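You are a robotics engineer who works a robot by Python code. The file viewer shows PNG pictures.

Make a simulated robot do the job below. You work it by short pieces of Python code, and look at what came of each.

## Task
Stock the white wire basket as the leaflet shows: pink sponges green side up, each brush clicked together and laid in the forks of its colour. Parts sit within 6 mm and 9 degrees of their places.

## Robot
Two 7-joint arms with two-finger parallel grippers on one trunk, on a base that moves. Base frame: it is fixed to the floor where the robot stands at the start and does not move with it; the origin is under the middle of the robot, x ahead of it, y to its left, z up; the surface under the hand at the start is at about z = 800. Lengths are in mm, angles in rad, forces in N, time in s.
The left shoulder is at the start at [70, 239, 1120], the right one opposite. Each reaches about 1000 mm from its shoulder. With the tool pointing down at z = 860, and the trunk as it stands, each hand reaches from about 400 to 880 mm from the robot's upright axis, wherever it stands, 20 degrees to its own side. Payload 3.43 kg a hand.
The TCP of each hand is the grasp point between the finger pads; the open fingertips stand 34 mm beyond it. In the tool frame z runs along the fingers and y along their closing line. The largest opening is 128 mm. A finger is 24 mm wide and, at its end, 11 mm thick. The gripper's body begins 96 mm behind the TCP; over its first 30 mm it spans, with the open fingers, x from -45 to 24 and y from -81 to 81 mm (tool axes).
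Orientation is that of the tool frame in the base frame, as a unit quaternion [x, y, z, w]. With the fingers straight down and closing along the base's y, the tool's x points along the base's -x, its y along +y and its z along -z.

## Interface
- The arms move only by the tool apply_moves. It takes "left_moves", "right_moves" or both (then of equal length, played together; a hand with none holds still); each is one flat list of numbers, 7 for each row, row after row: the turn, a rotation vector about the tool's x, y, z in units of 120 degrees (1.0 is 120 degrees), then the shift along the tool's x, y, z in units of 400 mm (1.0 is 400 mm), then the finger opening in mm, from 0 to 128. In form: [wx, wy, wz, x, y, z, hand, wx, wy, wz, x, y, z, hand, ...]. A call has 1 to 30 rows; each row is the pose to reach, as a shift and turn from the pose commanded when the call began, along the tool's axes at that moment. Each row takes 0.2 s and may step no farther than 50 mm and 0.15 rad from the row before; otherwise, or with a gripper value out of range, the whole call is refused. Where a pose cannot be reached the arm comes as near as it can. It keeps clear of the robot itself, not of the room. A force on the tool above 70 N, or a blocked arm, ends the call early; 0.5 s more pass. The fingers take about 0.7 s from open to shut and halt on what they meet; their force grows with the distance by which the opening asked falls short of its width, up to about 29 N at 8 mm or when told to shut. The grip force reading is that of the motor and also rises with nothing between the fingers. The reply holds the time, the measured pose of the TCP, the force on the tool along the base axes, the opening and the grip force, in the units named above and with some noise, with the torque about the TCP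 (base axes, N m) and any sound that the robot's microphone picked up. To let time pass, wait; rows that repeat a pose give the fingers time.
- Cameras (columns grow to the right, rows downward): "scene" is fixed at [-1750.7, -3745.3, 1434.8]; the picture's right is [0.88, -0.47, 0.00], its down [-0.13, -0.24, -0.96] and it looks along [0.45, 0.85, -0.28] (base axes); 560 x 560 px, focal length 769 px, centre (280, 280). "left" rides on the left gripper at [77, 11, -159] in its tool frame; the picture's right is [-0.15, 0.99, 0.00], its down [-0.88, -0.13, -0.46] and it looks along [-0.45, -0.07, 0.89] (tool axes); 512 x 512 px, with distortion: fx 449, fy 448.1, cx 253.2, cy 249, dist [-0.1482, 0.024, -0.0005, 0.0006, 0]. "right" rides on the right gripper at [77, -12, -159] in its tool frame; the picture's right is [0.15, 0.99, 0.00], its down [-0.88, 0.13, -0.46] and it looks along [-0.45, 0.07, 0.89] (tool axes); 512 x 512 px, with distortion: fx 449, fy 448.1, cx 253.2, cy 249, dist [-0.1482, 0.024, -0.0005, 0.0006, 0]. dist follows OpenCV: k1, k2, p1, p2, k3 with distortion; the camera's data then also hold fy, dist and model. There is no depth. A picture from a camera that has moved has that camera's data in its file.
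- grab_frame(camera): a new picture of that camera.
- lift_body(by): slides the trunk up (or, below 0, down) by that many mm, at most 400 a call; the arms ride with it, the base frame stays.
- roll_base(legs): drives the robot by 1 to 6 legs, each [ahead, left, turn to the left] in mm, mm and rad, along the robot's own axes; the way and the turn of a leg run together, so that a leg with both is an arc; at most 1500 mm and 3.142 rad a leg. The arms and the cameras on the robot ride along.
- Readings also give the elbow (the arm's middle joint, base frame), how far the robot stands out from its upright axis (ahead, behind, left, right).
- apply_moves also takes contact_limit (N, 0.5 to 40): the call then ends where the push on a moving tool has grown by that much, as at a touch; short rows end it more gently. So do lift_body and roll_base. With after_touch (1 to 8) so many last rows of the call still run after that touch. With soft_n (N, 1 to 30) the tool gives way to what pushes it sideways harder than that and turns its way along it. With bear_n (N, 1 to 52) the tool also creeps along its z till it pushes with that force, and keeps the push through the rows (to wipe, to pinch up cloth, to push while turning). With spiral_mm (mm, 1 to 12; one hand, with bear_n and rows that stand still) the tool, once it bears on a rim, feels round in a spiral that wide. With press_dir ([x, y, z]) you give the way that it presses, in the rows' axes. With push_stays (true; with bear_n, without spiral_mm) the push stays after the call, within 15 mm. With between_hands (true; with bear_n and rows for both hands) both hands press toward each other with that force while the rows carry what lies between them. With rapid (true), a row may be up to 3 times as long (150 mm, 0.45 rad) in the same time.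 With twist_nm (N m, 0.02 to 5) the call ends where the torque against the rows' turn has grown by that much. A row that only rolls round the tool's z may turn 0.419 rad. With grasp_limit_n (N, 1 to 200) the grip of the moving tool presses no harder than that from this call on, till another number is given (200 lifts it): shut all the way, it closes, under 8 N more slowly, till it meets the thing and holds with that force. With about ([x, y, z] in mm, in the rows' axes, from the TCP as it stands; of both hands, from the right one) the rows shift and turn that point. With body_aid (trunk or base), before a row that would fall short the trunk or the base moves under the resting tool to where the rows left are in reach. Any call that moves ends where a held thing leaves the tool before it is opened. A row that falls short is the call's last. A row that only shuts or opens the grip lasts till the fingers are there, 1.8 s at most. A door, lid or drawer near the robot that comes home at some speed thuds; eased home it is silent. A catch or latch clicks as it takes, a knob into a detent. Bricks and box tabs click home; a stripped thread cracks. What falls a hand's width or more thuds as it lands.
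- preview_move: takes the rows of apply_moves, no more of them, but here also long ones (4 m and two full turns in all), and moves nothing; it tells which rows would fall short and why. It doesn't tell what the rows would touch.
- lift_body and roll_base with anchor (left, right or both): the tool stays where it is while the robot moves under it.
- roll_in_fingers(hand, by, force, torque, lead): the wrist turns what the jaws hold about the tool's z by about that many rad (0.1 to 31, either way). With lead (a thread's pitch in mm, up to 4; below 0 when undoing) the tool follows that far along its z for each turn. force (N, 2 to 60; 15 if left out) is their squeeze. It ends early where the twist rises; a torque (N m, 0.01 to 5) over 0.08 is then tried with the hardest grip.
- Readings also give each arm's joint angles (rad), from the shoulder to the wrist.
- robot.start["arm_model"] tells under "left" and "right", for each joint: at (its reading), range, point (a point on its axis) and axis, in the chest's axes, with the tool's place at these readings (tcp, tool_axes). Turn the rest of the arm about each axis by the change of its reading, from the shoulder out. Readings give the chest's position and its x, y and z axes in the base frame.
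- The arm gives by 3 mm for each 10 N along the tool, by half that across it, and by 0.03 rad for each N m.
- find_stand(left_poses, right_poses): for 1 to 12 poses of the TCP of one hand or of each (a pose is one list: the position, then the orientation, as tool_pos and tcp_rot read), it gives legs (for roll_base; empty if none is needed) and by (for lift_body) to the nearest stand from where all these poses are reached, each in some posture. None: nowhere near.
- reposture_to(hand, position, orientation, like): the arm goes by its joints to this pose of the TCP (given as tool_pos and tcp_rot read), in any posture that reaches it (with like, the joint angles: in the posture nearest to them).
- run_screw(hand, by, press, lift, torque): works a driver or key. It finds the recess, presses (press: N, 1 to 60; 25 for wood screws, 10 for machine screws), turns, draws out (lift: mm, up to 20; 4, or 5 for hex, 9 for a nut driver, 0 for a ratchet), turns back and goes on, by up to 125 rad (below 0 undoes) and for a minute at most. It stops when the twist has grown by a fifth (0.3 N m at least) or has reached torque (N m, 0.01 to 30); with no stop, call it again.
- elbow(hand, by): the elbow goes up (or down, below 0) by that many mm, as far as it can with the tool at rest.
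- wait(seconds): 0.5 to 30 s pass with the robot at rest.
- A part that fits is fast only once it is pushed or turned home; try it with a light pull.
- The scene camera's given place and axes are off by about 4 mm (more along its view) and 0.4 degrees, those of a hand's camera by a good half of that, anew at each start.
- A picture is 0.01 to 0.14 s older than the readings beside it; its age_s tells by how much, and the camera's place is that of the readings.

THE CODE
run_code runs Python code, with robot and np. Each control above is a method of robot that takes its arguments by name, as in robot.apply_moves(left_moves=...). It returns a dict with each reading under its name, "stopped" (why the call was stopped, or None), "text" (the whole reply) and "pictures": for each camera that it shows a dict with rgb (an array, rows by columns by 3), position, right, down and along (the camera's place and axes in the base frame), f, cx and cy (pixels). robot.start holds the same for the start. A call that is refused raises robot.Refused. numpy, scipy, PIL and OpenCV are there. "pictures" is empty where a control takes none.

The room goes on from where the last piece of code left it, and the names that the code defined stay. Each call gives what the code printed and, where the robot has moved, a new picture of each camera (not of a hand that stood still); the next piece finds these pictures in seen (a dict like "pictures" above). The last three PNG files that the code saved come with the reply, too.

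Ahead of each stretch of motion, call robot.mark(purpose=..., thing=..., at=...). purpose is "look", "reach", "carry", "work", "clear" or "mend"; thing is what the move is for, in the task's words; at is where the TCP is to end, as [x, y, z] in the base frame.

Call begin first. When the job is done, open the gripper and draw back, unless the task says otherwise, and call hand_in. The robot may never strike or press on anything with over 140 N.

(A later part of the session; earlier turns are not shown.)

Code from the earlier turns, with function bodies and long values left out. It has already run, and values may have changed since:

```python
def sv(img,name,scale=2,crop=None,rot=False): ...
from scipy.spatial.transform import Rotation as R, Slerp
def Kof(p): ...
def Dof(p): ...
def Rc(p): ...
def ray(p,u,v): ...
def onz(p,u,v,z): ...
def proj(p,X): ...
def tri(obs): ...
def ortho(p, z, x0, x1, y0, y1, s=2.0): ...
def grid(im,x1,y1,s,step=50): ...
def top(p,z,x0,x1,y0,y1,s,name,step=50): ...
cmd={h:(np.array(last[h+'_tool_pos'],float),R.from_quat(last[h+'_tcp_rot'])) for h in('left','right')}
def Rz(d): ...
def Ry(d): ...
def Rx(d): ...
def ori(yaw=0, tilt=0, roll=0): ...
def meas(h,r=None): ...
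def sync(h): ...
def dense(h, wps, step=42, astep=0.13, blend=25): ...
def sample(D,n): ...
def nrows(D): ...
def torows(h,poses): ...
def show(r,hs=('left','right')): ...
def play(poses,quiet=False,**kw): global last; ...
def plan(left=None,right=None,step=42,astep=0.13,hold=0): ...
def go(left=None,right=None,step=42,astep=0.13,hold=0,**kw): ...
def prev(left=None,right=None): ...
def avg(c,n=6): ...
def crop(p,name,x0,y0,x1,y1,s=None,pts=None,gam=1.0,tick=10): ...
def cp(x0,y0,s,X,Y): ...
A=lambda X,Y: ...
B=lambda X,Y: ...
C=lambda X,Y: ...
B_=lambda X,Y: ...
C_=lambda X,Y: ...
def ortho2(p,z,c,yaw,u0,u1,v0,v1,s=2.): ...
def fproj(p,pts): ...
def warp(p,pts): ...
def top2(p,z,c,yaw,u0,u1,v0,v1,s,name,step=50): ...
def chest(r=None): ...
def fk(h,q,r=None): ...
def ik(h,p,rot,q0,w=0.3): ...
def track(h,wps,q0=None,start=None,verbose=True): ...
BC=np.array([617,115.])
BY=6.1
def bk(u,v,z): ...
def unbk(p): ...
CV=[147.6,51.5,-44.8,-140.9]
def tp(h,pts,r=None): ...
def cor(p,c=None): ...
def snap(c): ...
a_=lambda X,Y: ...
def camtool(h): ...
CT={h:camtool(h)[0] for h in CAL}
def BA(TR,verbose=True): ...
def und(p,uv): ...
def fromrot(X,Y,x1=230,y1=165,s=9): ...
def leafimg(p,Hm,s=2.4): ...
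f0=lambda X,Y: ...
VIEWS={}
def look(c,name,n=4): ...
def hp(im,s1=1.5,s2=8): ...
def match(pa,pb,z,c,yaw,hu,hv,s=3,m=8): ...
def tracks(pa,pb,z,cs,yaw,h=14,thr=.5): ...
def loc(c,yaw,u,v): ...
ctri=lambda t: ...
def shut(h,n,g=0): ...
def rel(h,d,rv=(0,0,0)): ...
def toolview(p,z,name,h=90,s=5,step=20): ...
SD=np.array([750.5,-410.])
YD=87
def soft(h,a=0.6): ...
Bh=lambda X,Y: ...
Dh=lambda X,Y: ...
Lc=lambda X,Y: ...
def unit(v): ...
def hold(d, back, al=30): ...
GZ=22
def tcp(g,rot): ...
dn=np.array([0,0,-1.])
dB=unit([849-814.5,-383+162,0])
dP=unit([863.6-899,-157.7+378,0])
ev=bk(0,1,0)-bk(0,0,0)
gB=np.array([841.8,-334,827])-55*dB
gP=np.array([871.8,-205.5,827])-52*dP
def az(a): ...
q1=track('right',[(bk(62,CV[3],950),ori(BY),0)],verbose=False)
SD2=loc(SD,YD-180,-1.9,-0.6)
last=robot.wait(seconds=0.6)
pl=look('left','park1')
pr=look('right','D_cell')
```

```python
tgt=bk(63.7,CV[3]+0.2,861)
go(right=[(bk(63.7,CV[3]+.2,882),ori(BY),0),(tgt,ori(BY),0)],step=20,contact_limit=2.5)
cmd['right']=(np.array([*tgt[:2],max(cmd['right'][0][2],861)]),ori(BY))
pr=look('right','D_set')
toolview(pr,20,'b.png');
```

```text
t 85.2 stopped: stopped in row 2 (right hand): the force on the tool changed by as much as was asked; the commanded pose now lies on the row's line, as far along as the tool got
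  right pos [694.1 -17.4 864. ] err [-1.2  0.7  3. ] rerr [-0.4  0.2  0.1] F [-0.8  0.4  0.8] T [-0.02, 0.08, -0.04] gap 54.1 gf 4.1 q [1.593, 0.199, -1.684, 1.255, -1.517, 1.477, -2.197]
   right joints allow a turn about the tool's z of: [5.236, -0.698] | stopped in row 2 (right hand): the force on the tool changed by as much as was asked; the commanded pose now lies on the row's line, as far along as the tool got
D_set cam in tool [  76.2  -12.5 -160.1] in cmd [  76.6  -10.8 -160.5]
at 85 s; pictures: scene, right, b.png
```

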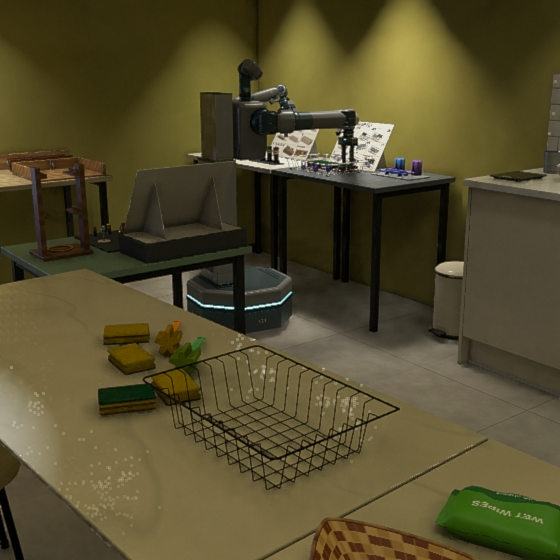

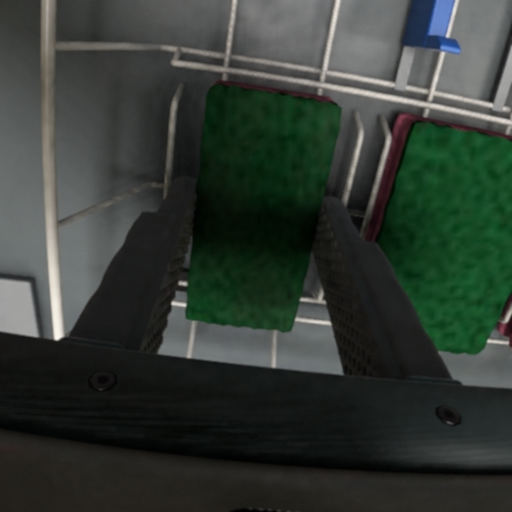

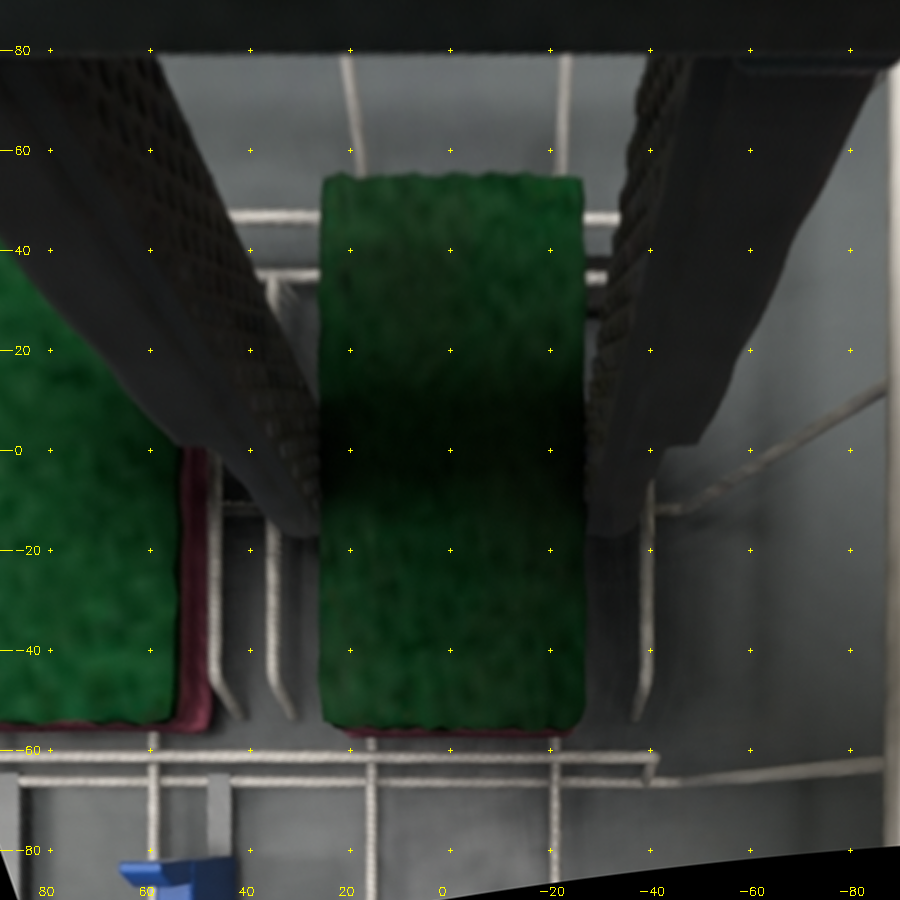

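```python
robot.mark(purpose='clear',thing='pink sponge 4',at=[*cmd['right'][0][:2],945])
play({'right':[(*cmd['right'],84)]},quiet=True)
soft('right',.6)
up=np.array([0,0,1.]); rb=hold(dB,dn)
robot.mark(purpose='reach',thing='blue brush handle',at=tcp(gB,rb).tolist())
go(right=[([*cmd['right'][0][:2],945],ori(BY),84),([775,-170,950],Slerp([0,1],R.concatenate([ori(BY),rb]))(0.65),60),(tcp(gB,rb)+55*up,rb,40)])
pr=look('right','Bl_hover'); pl=look('left','park2')
YT=np.degrees(np.arctan2(dB[1],dB[0]))
top2(cor(pr),827,gB,YT,-110,160,-110,130,4,'a.png',20)
top2(cor(pl),841,BC,BY,-160,180,-240,240,2.4,'b.png',20)
```

```text
t 90.2 stopped: None
  right pos [ 831.9 -266.8  900.7] err [ 0.3  2.  -0.4] rerr [ 0.2 -0.   0.4] F [-0.8 -0.3 -0.3] T [0.0, -0.01, -0.01] gap 40.1 gf 0.1 q [1.639, 0.169, -1.89, 0.684, -1.78, 1.604, -1.218]
   right joints allow a turn about the tool's z of: [4.189, -1.745]
Bl_hover cam in tool [  76.9  -11.7 -160.5] in cmd [  78.   -12.2 -161.4]
park2 cam in tool [  75.1   12.1 -157.1] in cmd [  75.1   11.2 -158.7]
at 90 s; pictures: scene, right, a.png, b.png
```

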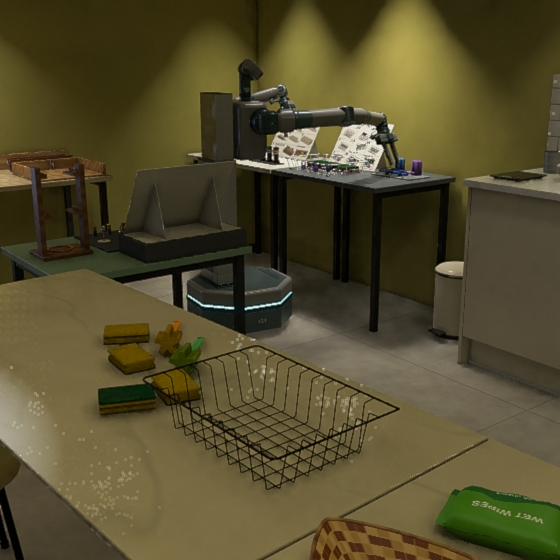

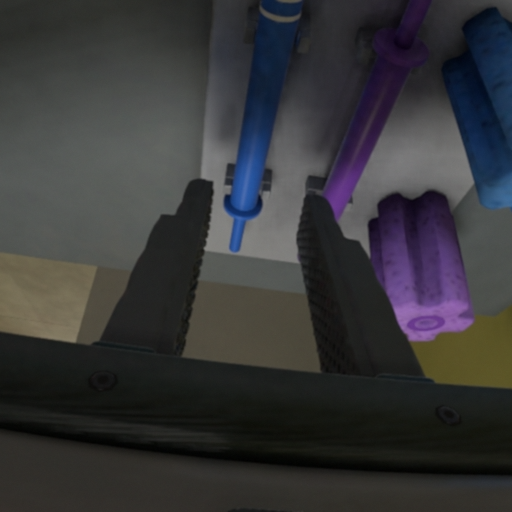

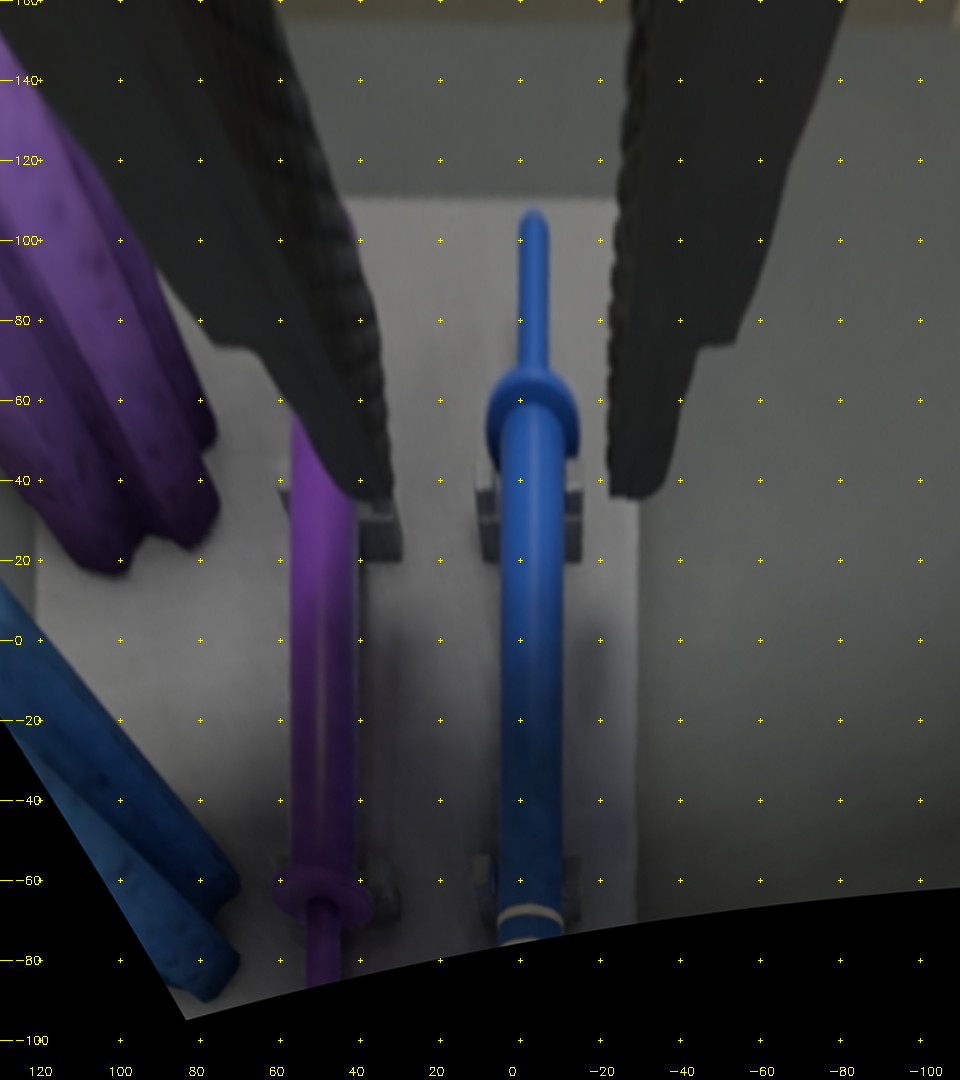

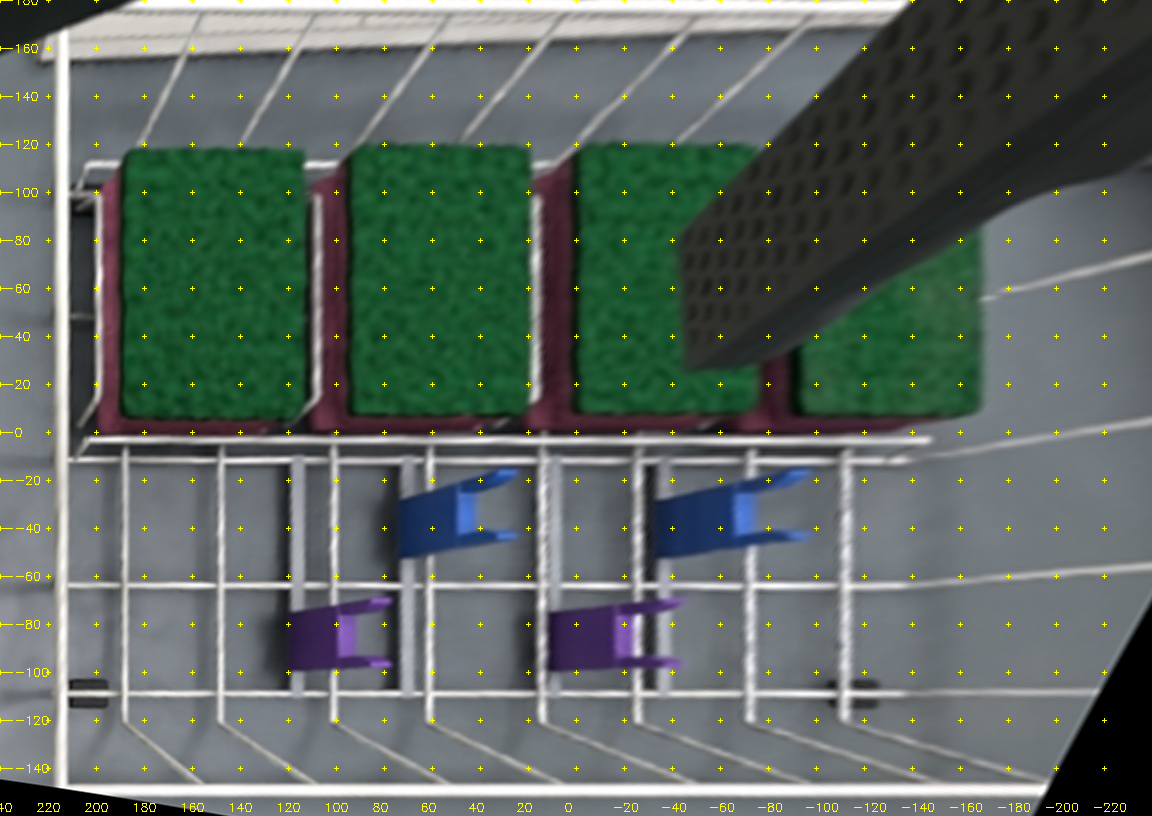

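```python
crop(VIEWS['Bl_hover'],'a.png',200,0,512,350,3,gam=0.55)
crop(VIEWS['D_grip'],'b.png',400,0,512,210,5,gam=0.7)
```

```text
a.png origin 200 0 scale 3
b.png origin 400 0 scale 5
at 90 s; pictures: a.png, b.png
```

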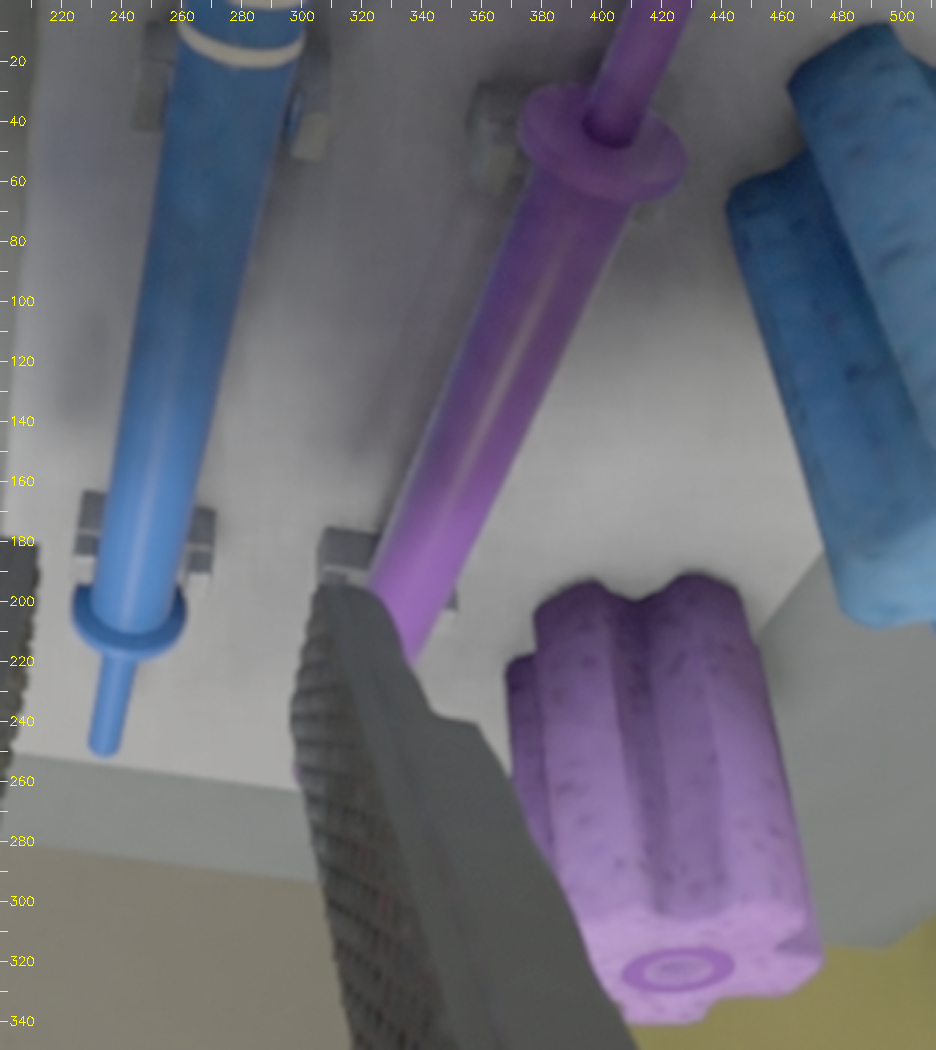

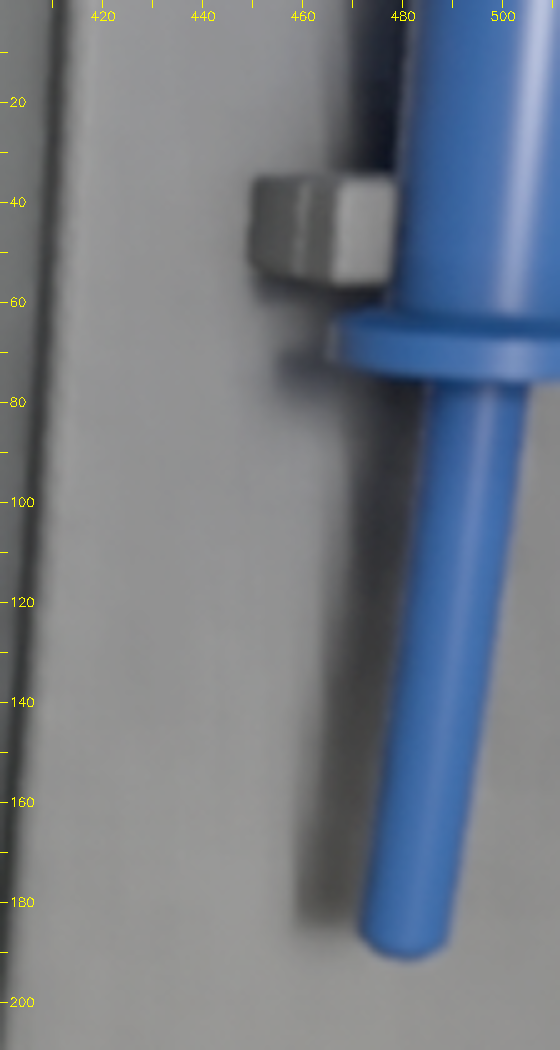

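```python
Bv=lambda X,Y:(VIEWS['Bl_hover'],*cp(200,0,3,X,Y)); Dg=lambda X,Y:(VIEWS['D_grip'],*cp(400,0,5,X,Y))
N2=dict(btip=[a_(106,196),Bv(104,745),Dh(331,715),Dg(404,938)],bcol=[a_(286,200),Dh(370,262),Bv(129,610)],ring4=[a_(739,207),Bh(299,240),Bv(241,27)],
 pcol=[Bv(609,127),a_(714,346)],psock=[Bv(678,969),a_(267,626)])
for k,t in N2.items(): print(k,*ctri(t))
print(gB,dB)
```

```text
btip [ 847.1 -381.5  827.2] [array([1. , 0.6]), array([1.7, 1. ]), array([-2.2,  1. ]), array([-2.2,  0.2])]
bcol [ 839.4 -331.6  827.4] [array([0.4, 0.2]), array([-2.7,  0.2]), array([1.8, 1.2])]
ring4 [ 819.7 -208.9  828.2] [array([0.2, 0.1]), array([-0.4,  0.2]), array([0.3, 0.2])]
pcol [ 871.7 -205.5  827.9] [array([0.5, 1. ]), array([ 0.2, -0.3])]
psock [ 953.  -325.3  886.9] [array([0.5, 0.6]), array([ 0. , -0.4])]
[ 833.3 -279.7  827. ] [ 0.2 -1.   0. ]
at 90 s; pictures: none, as the robot has not moved
```

```python
soft('right',.8)
nB=np.cross(up,dB); gB2=gB+(-3.0)*nB+[0,0,0.7]; dB2=Rz(-0.2).apply(dB); rb2=hold(dB2,dn)
go(right=[(tcp(gB2,rb2)+22*up,rb2,36),(tcp(gB2,rb2),rb2,36)],step=22)
pr=look('right','Bl_down')
top2(cor(pr),827.5,gB2,YT,-70,130,-70,70,5,'a.png',10)
```

```text
t 91.2 stopped: None
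  right pos [ 828.2 -269.4  847. ] err [-0.5 -0.2  0.2] rerr [ 0.1  0.1 -0.1] F [0.6 0.  0.1] T [-0.02, 0.03, 0.01] gap 36.1 gf 0.0 q [1.569, 0.166, -1.904, 0.674, -1.799, 1.548, -1.183]
   right joints allow a turn about the tool's z of: [4.189, -1.745]
Bl_down cam in tool [  75.8  -12.1 -160.2] in cmd [  75.4  -12.1 -160.5]
at 91 s; pictures: scene, right, a.png
```

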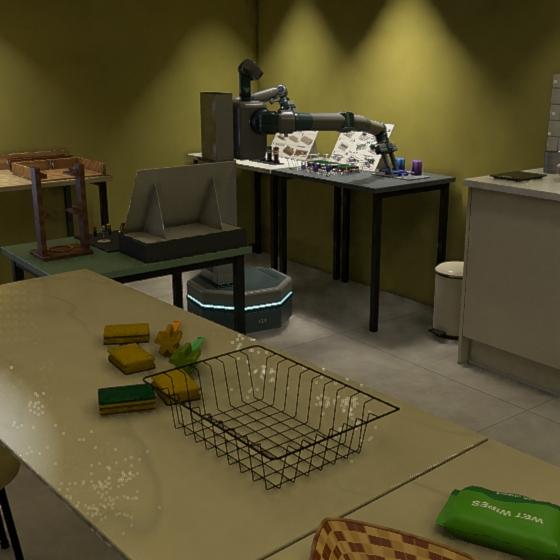

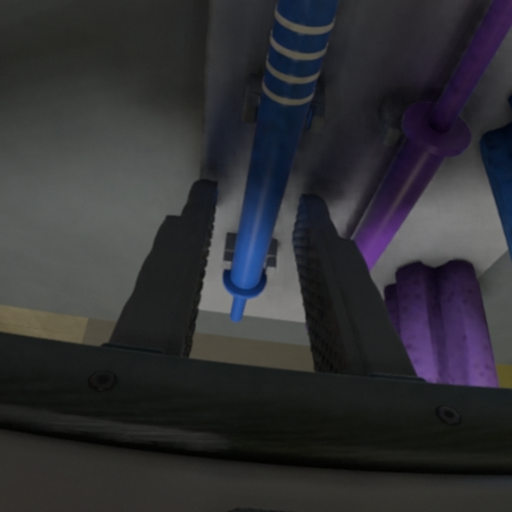

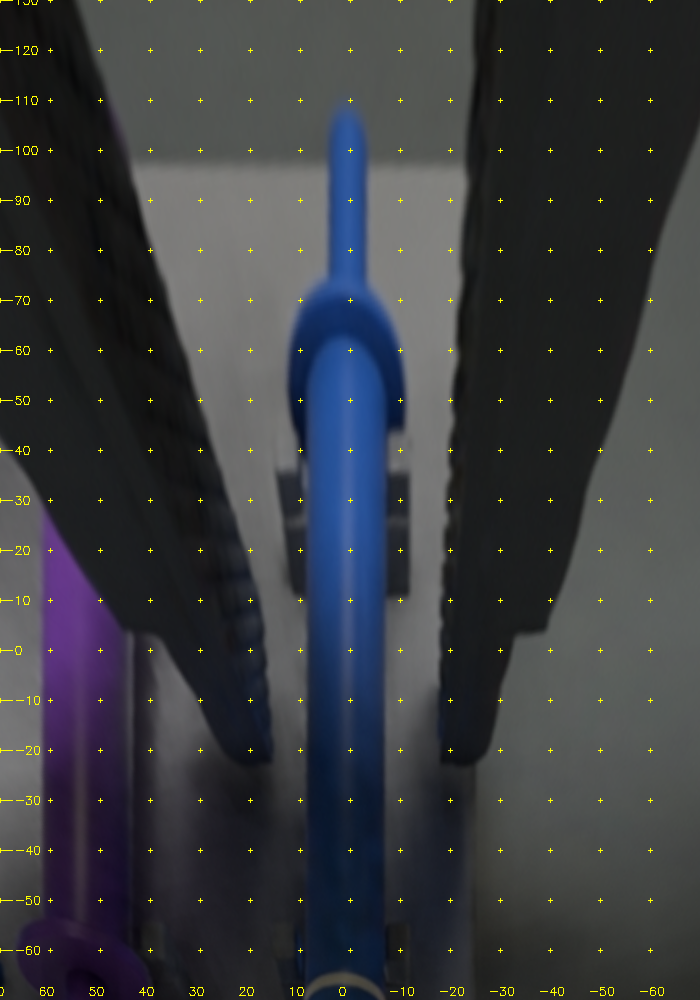

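```python
shut('right',200)
pr=look('right','Bl_grip')
top2(cor(pr),827.5,gB2,YT,-70,130,-70,70,5,'a.png',10)
dT=np.array([-np.cos(np.radians(30)),0,np.sin(np.radians(30))]); G0=np.array([0,0,GZ])
ri=hold(dn,az(5)); SKB=np.array([927.5,-202.7,886.5]); SKP=np.array([953,-325.3,886.7])
W=[(tcp(gB2+[0,0,75],rb2),rb2,0),(tcp([*SKB[:2],1030],ri),ri,0),(tcp([*SKB[:2],1006],ri),ri,0)]
PL=plan(right=W)
for p,q,g in PL['right']:
    t=p+q.apply(G0+104*dT); print(t,'dist P',np.linalg.norm((t-SKP)[:2]).round(),'dist B',np.linalg.norm((t-SKB)[:2]).round(),'end',p+q.apply(G0-118*dT))
prev(right=W)
```

```text
t 91.8 stopped: None
  right pos [ 828.7 -269.2  846.9] err [0.  0.  0.1] rerr [ 0.1  0.1 -0.1] F [2.9 0.3 1.1] T [0.05, -0.06, 0.04] gap 14.8 gf 28.7 q [1.569, 0.166, -1.904, 0.672, -1.799, 1.546, -1.185]
   right joints allow a turn about the tool's z of: [4.189, -1.745]
Bl_grip cam in tool [  75.7  -12.2 -160.2] in cmd [  75.4  -11.7 -160.5]
[ 846.  -382.9  852.7] dist P 122.0 dist B 198.0 end [ 812.6 -163.5  852.7]
[ 846.  -382.9  894.4] dist P 122.0 dist B 198.0 end [ 812.6 -163.5  894.4]
[ 844.2 -379.2  901.8] dist P 121.0 dist B 195.0 end [ 823.7 -158.5  914.8]
[ 842.4 -373.4  900.3] dist P 121.0 dist B 191.0 end [ 837.3 -153.6  930.6]
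[ 841.4 -366.5  898.7] dist P 119.0 dist B 185.0 end [ 850.4 -150.   947. ]
[ 841.2 -358.4  897. ] dist P 117.0 dist B 178.0 end [ 862.8 -147.8  963.8]
[ 842.  -349.2  895.3] dist P 114.0 dist B 170.0 end [ 874.3 -146.9  980.9]
[ 843.7 -339.   894. ] dist P 110.0 dist B 160.0 end [ 885.  -147.3  998. ]
[ 846.5 -328.   893. ] dist P 107.0 dist B 149.0 end [ 894.6 -149.  1015.1]
[ 850.4 -316.2  892.5] dist P 103.0 dist B 137.0 end [ 903.1 -151.7 1032. ]
[ 855.4 -303.7  892.7] dist P 100.0 dist B 124.0 end [ 910.5 -155.5 1048.5]
[ 861.5 -290.8  893.6] dist P 98.0 dist B 110.0 end [ 916.7 -160.2 1064.4]
[ 868.7 -277.5  895.4] dist P 97.0 dist B 95.0 end [ 921.6 -165.6 1079.7]
[ 876.9 -264.1  898.2] dist P 98.0 dist B 80.0 end [ 925.4 -171.6 1094.1]
[ 886.1 -250.6  902. ] dist P 100.0 dist B 63.0 end [ 927.9 -178.  1107.6]
[ 896.1 -237.2  906.9] dist P 105.0 dist B 47.0 end [ 929.2 -184.7 1120. ]
[ 907.1 -224.1  912.9] dist P 111.0 dist B 30.0 end [ 929.5 -191.4 1131.4]
[ 918.7 -211.5  920.1] dist P 119.0 dist B 12.0 end [ 928.7 -198.1 1141.5]
[ 927.5 -202.7  920.8] dist P 125.0 dist B 0.0 end [ 927.5 -202.7 1142.8]
[ 927.5 -202.7  902. ] dist P 125.0 dist B 0.0 end [ 927.5 -202.7 1124. ]
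every row is in reach
at 92 s; pictures: scene, right, a.png
```

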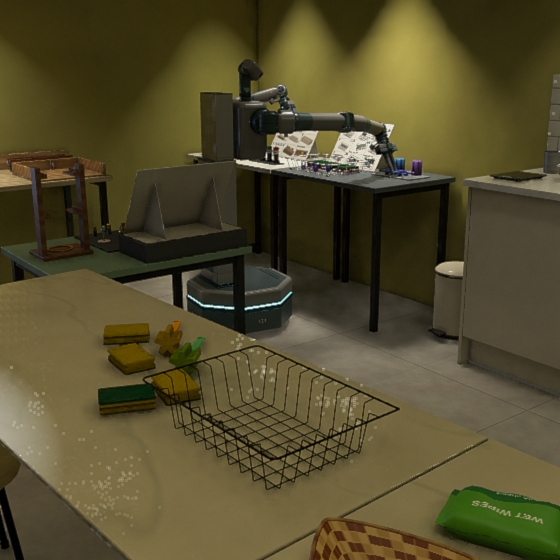

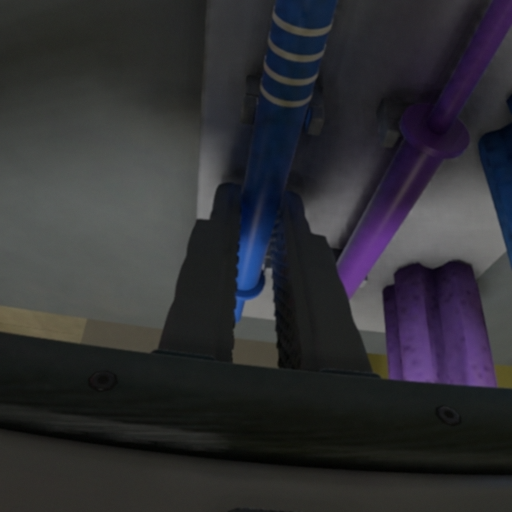

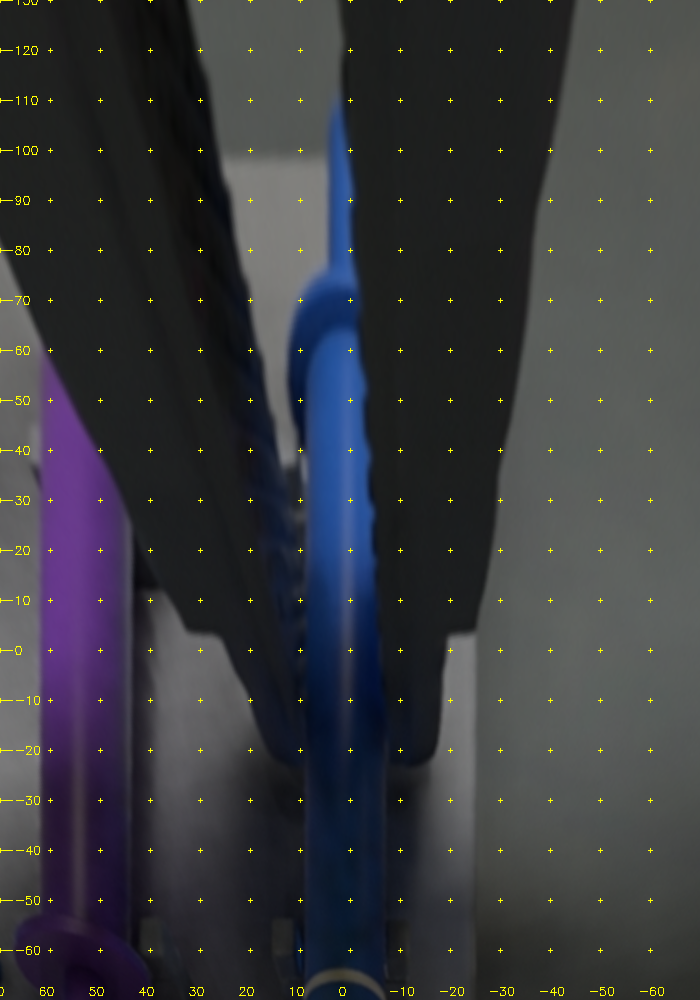

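```python
robot.mark(purpose='carry',thing='blue brush handle',at=W[-1][0].tolist())
play(PL)
pr=look('right','Bl_above',8)
crop(pr,'a.png',190,230,330,380,7,gam=0.6)
crop(VIEWS['Bl_grip'],'b.png',190,230,330,380,7,gam=0.5)
crop(VIEWS['Bl_down'],'c.png',190,230,330,380,7,gam=0.5)
```

```text
t 96.8 stopped: None
  right pos [ 907.9 -204.7 1017.3] err [-0.6 -0.3  0.3] rerr [ 0.   0.4 -0.5] F [ 0.   0.3 -0.6] T [0.0, 0.01, -0.04] gap 14.8 gf 29.0 q [1.56, 0.579, -1.525, 1.401, -2.428, 0.902, 1.037]
   right joints allow a turn about the tool's z of: [2.618, -4.887]
Bl_above cam in tool [  75.    -9.4 -160.2] in cmd [  76.    -9.8 -160.4]
a.png origin 190 230 scale 7
b.png origin 190 230 scale 7
c.png origin 190 230 scale 7
at 97 s; pictures: scene, right, a.png, b.png, c.png
```

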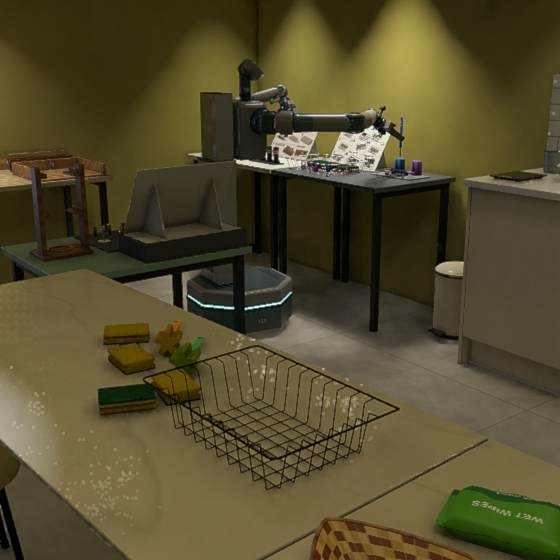

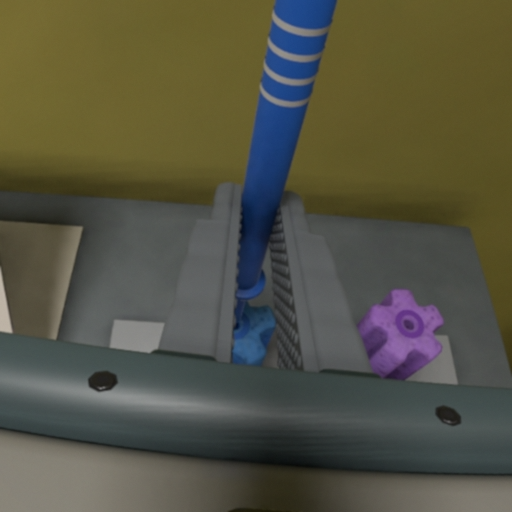

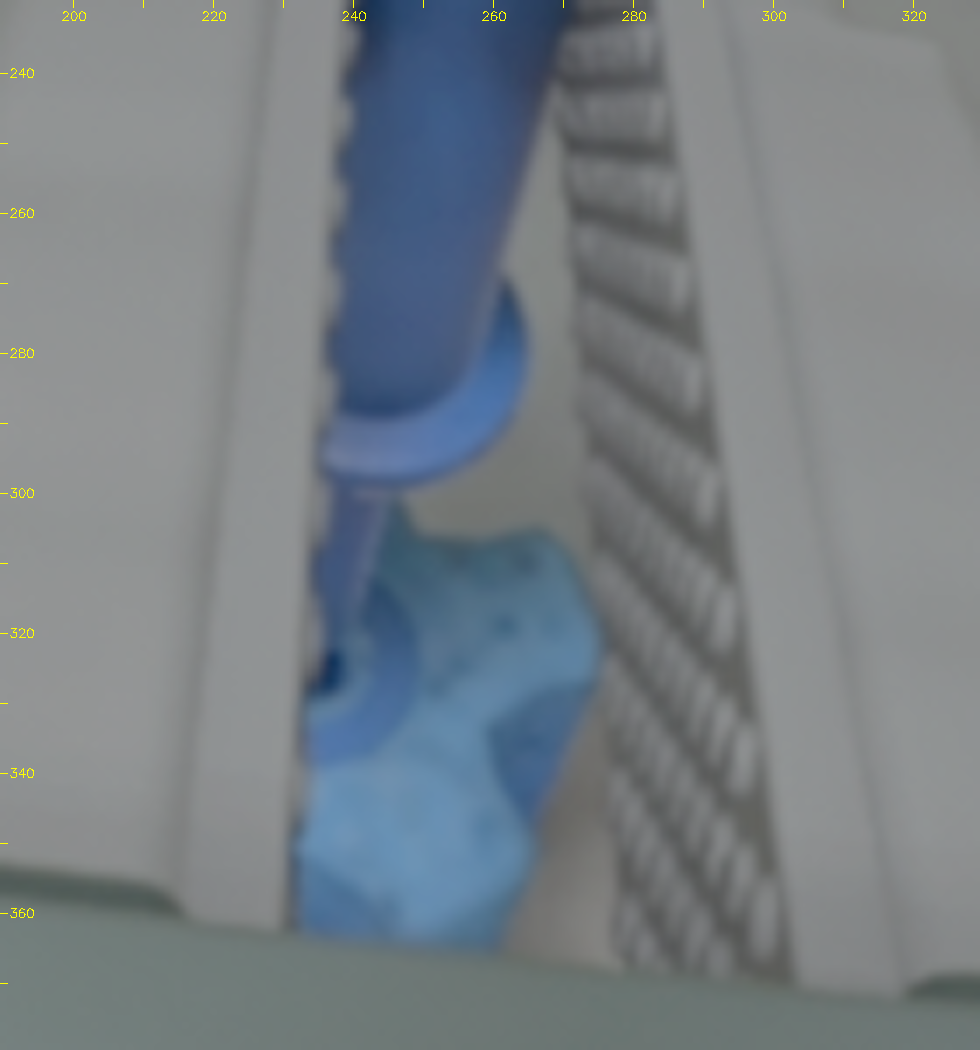

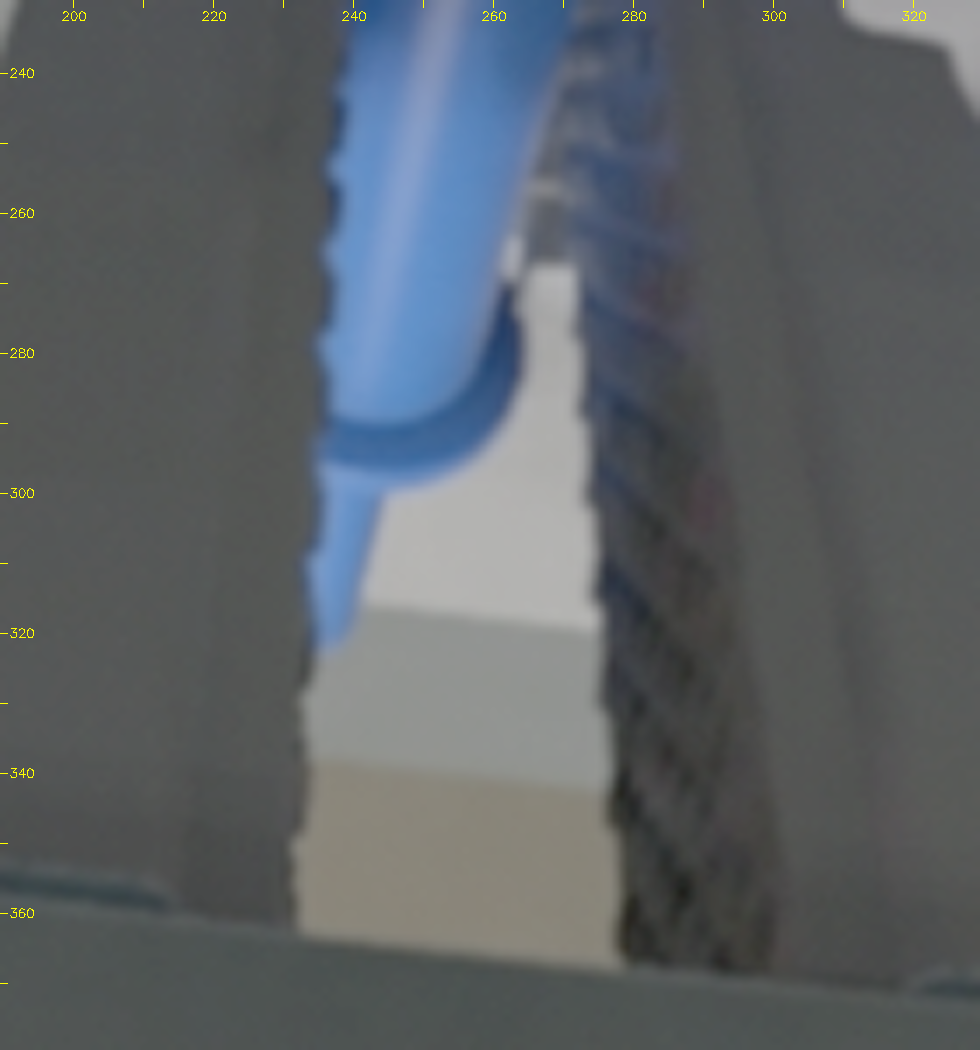

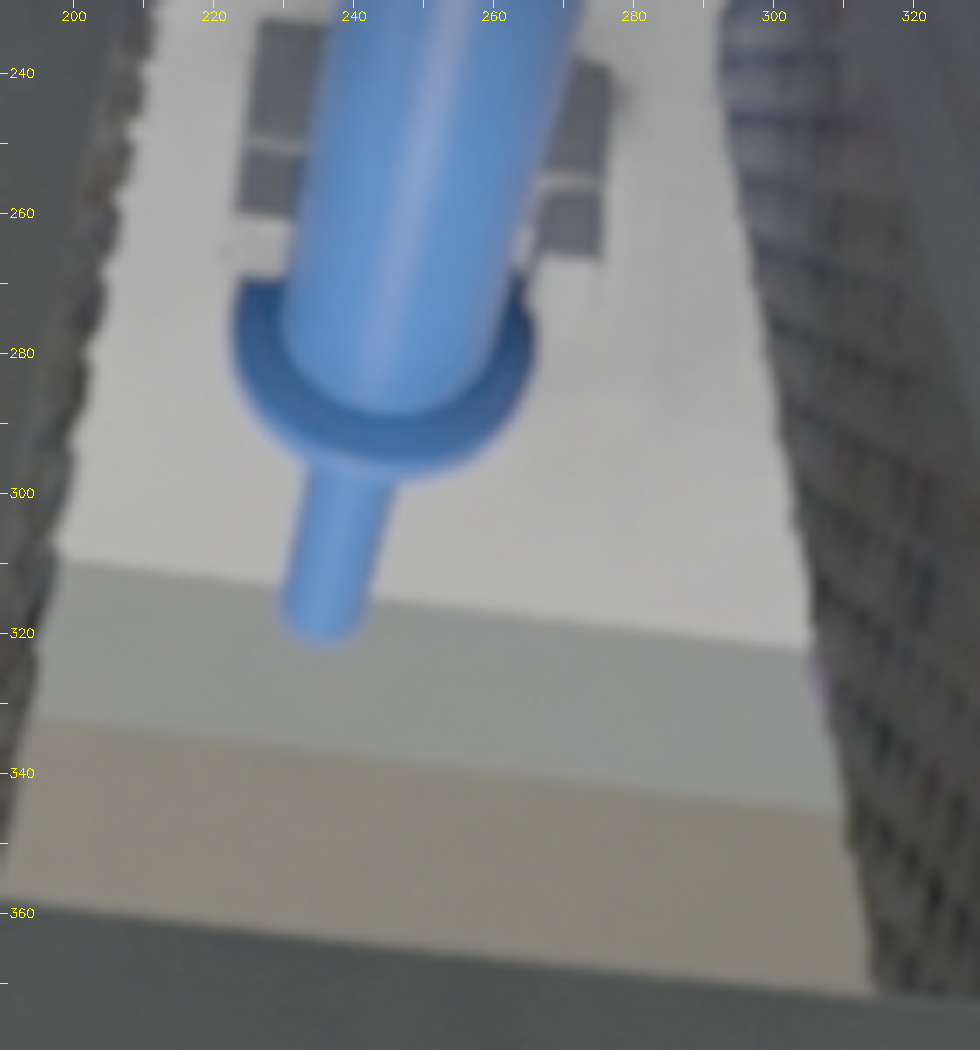

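```python
def toolpose(p):
    c=cor(p); ct=dict(CT[p['cam']]); ct['cam']=p['cam']; ct=cor(ct)
    Rw=Rc(c).T@Rc(ct); return c['position']-Rw@ct['position'],R.from_matrix(Rw)
def ctool(h):
    ct=dict(CT[h]); ct['cam']=h; return cor(ct)
ct=ctool('right')
print('predicted tip px',fproj(ct,G0+104*dT),'collar',fproj(ct,G0+53*dT))
t_,q_=toolpose(pr); print(t_,np.degrees((q_*ri.inv()).as_rotvec()))
cpr=cor(pr)
tipw=t_+q_.apply(G0+104*dT); tip_obs=onz(cpr,235.0,316.8,tipw[2]); print('tip',tipw,tip_obs)
print('socket',onz(cpr,235.0,324.8,886.5))
top2(cpr,886.5,SKB,0,-45,45,-165,45,5.5,'a.png',10)
crop(pr,'b.png',370,285,450,365,10)
print(ctri(N2['psock']+[(pr,410,323)]))
```

```text
predicted tip px [233.9 318.8] collar [242.6 280.3]
[ 908.7 -207.9 1016.7] [-0.   0.2 -0.4]
tip [ 927.3 -206.5  901.6] [ 928.8 -206.9  901.6]
socket [ 929.9 -208.1  886.5]
b.png origin 370 285 scale 10
(array([ 955. , -327.7,  886.3]), [array([0.7, 1.9]), array([-1.9,  0. ]), array([-4. ,  0.8])])
at 97 s; pictures: a.png, b.png
```

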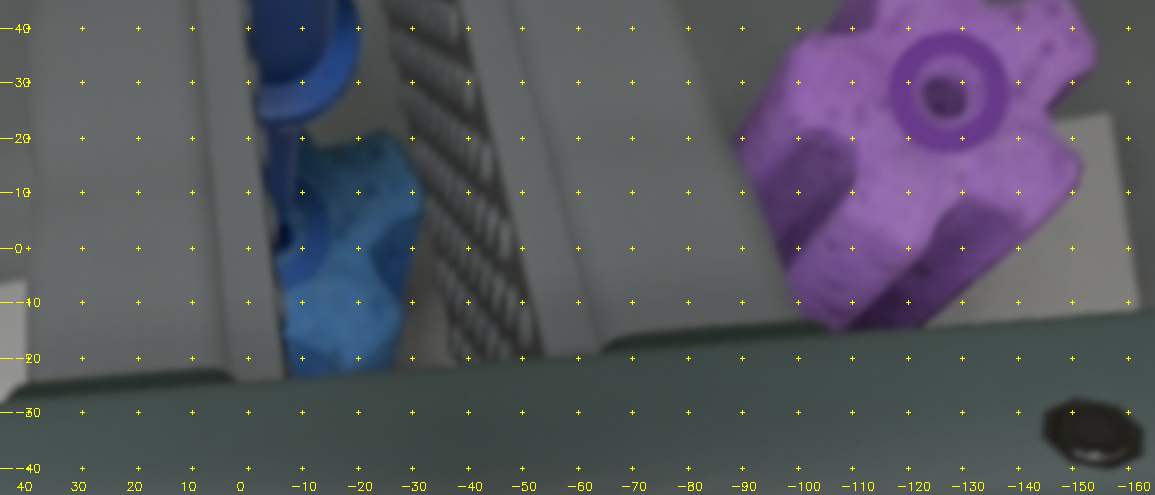

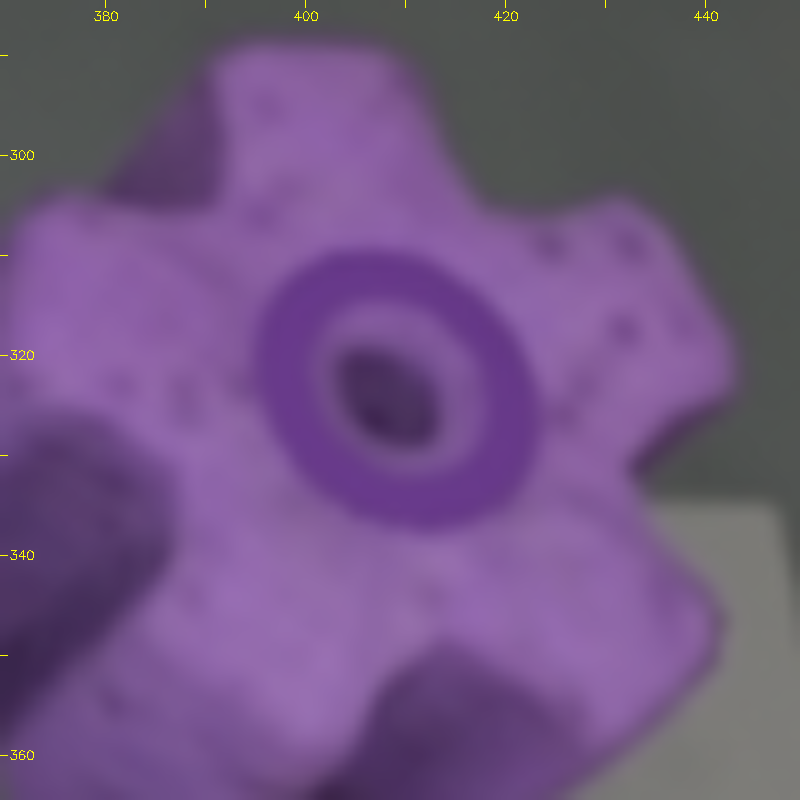

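```python
p0=cmd['right'][0]+[2.3,0,0]
robot.mark(purpose='work',thing='blue brush handle into blue head',at=(p0-[0,0,64]).tolist())
r=go(right=[(p0-[0,0,8],ri,0),(p0-[0,0,32],ri,0)],step=12,contact_limit=3)
pr=look('right','Bl_in1')
crop(pr,'a.png',190,230,330,380,7,gam=0.6)
```

```text
t 98.8 stopped: None
  right pos [ 910.7 -206.2  985.8] err [-0.1 -1.8  0.8] rerr [ 0.1  0.1 -0.3] F [0.5 0.  0.8] T [-0.02, 0.01, -0.05] gap 14.8 gf 29.3 q [1.511, 0.574, -1.522, 1.386, -2.478, 0.873, 1.058]
   right joints allow a turn about the tool's z of: [2.618, -4.887]
Bl_in1 cam in tool [  77.3  -12.5 -160. ] in cmd [  78.2  -11.  -160.4]
a.png origin 190 230 scale 7
at 99 s; pictures: scene, right, a.png
```

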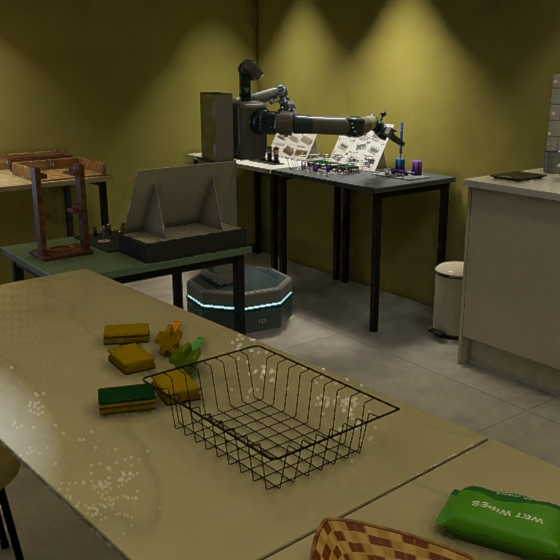

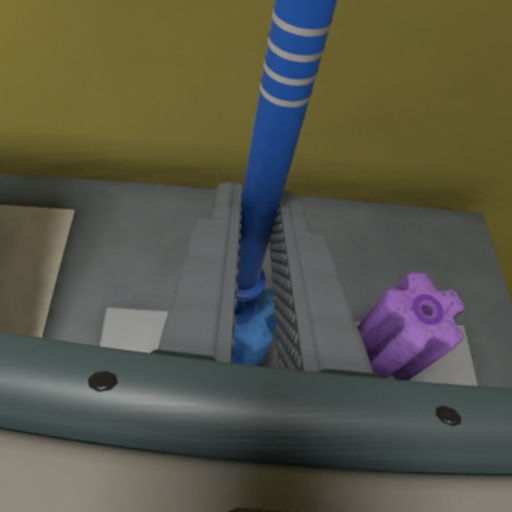

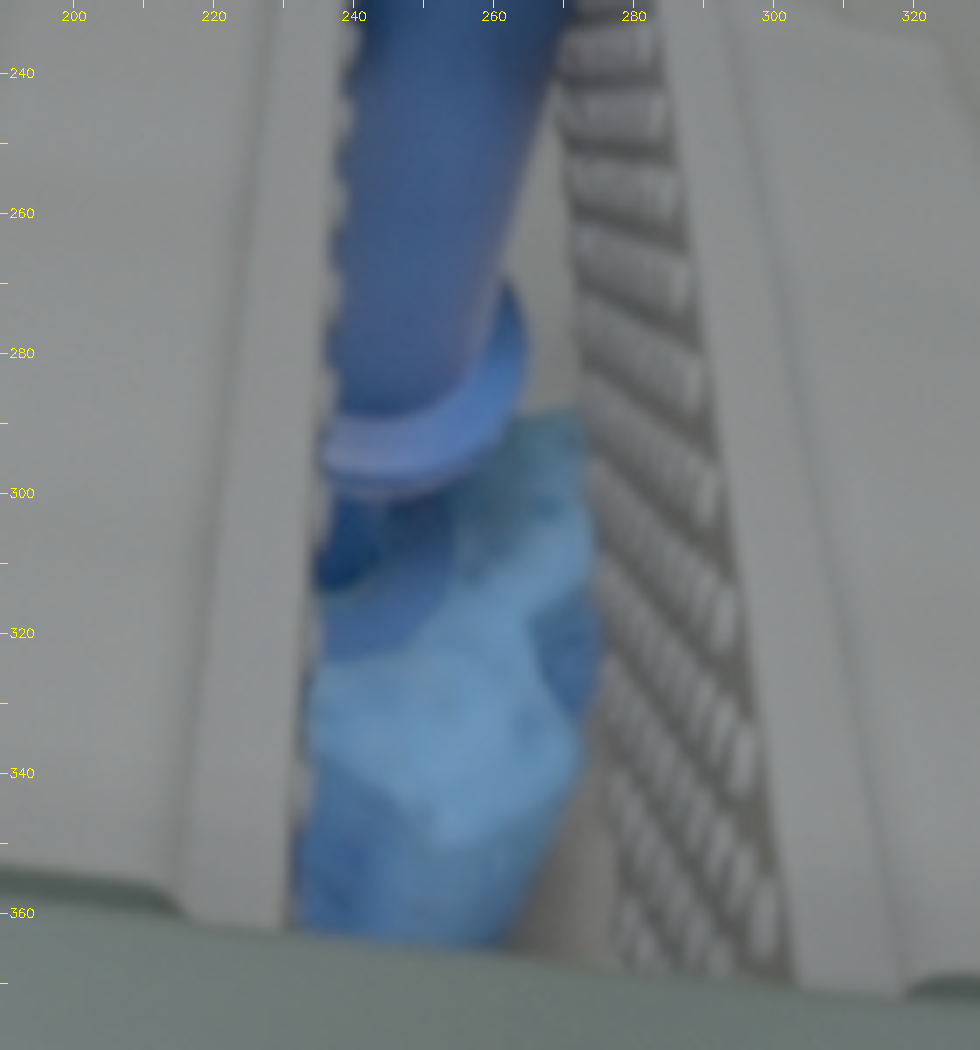

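```python
r=go(right=[(p0-[0,0,56],ri,0),(p0-[0,0,72],ri,0)],step=8,contact_limit=25)
pr=look('right','Bl_in2')
crop(pr,'a.png',190,230,330,380,7,gam=0.6)
```

```text
t 100.8 stopped: None
  right pos [ 909.5 -205.4  952.6] err [-1.3 -1.   7.6] rerr [ 0.1 -0.3 -0.3] F [-1.8 -0.7  9.7] T [-0.02, -0.07, -0.04] gap 14.8 gf 29.1 q [1.463, 0.571, -1.534, 1.379, -2.548, 0.838, 1.108]
   right joints allow a turn about the tool's z of: [2.618, -5.061] | heard: snap
Bl_in2 cam in tool [  78.4  -10.3 -160.7] in cmd [  83.4   -9.8 -166.1]
a.png origin 190 230 scale 7
at 101 s; pictures: scene, right, a.png
```

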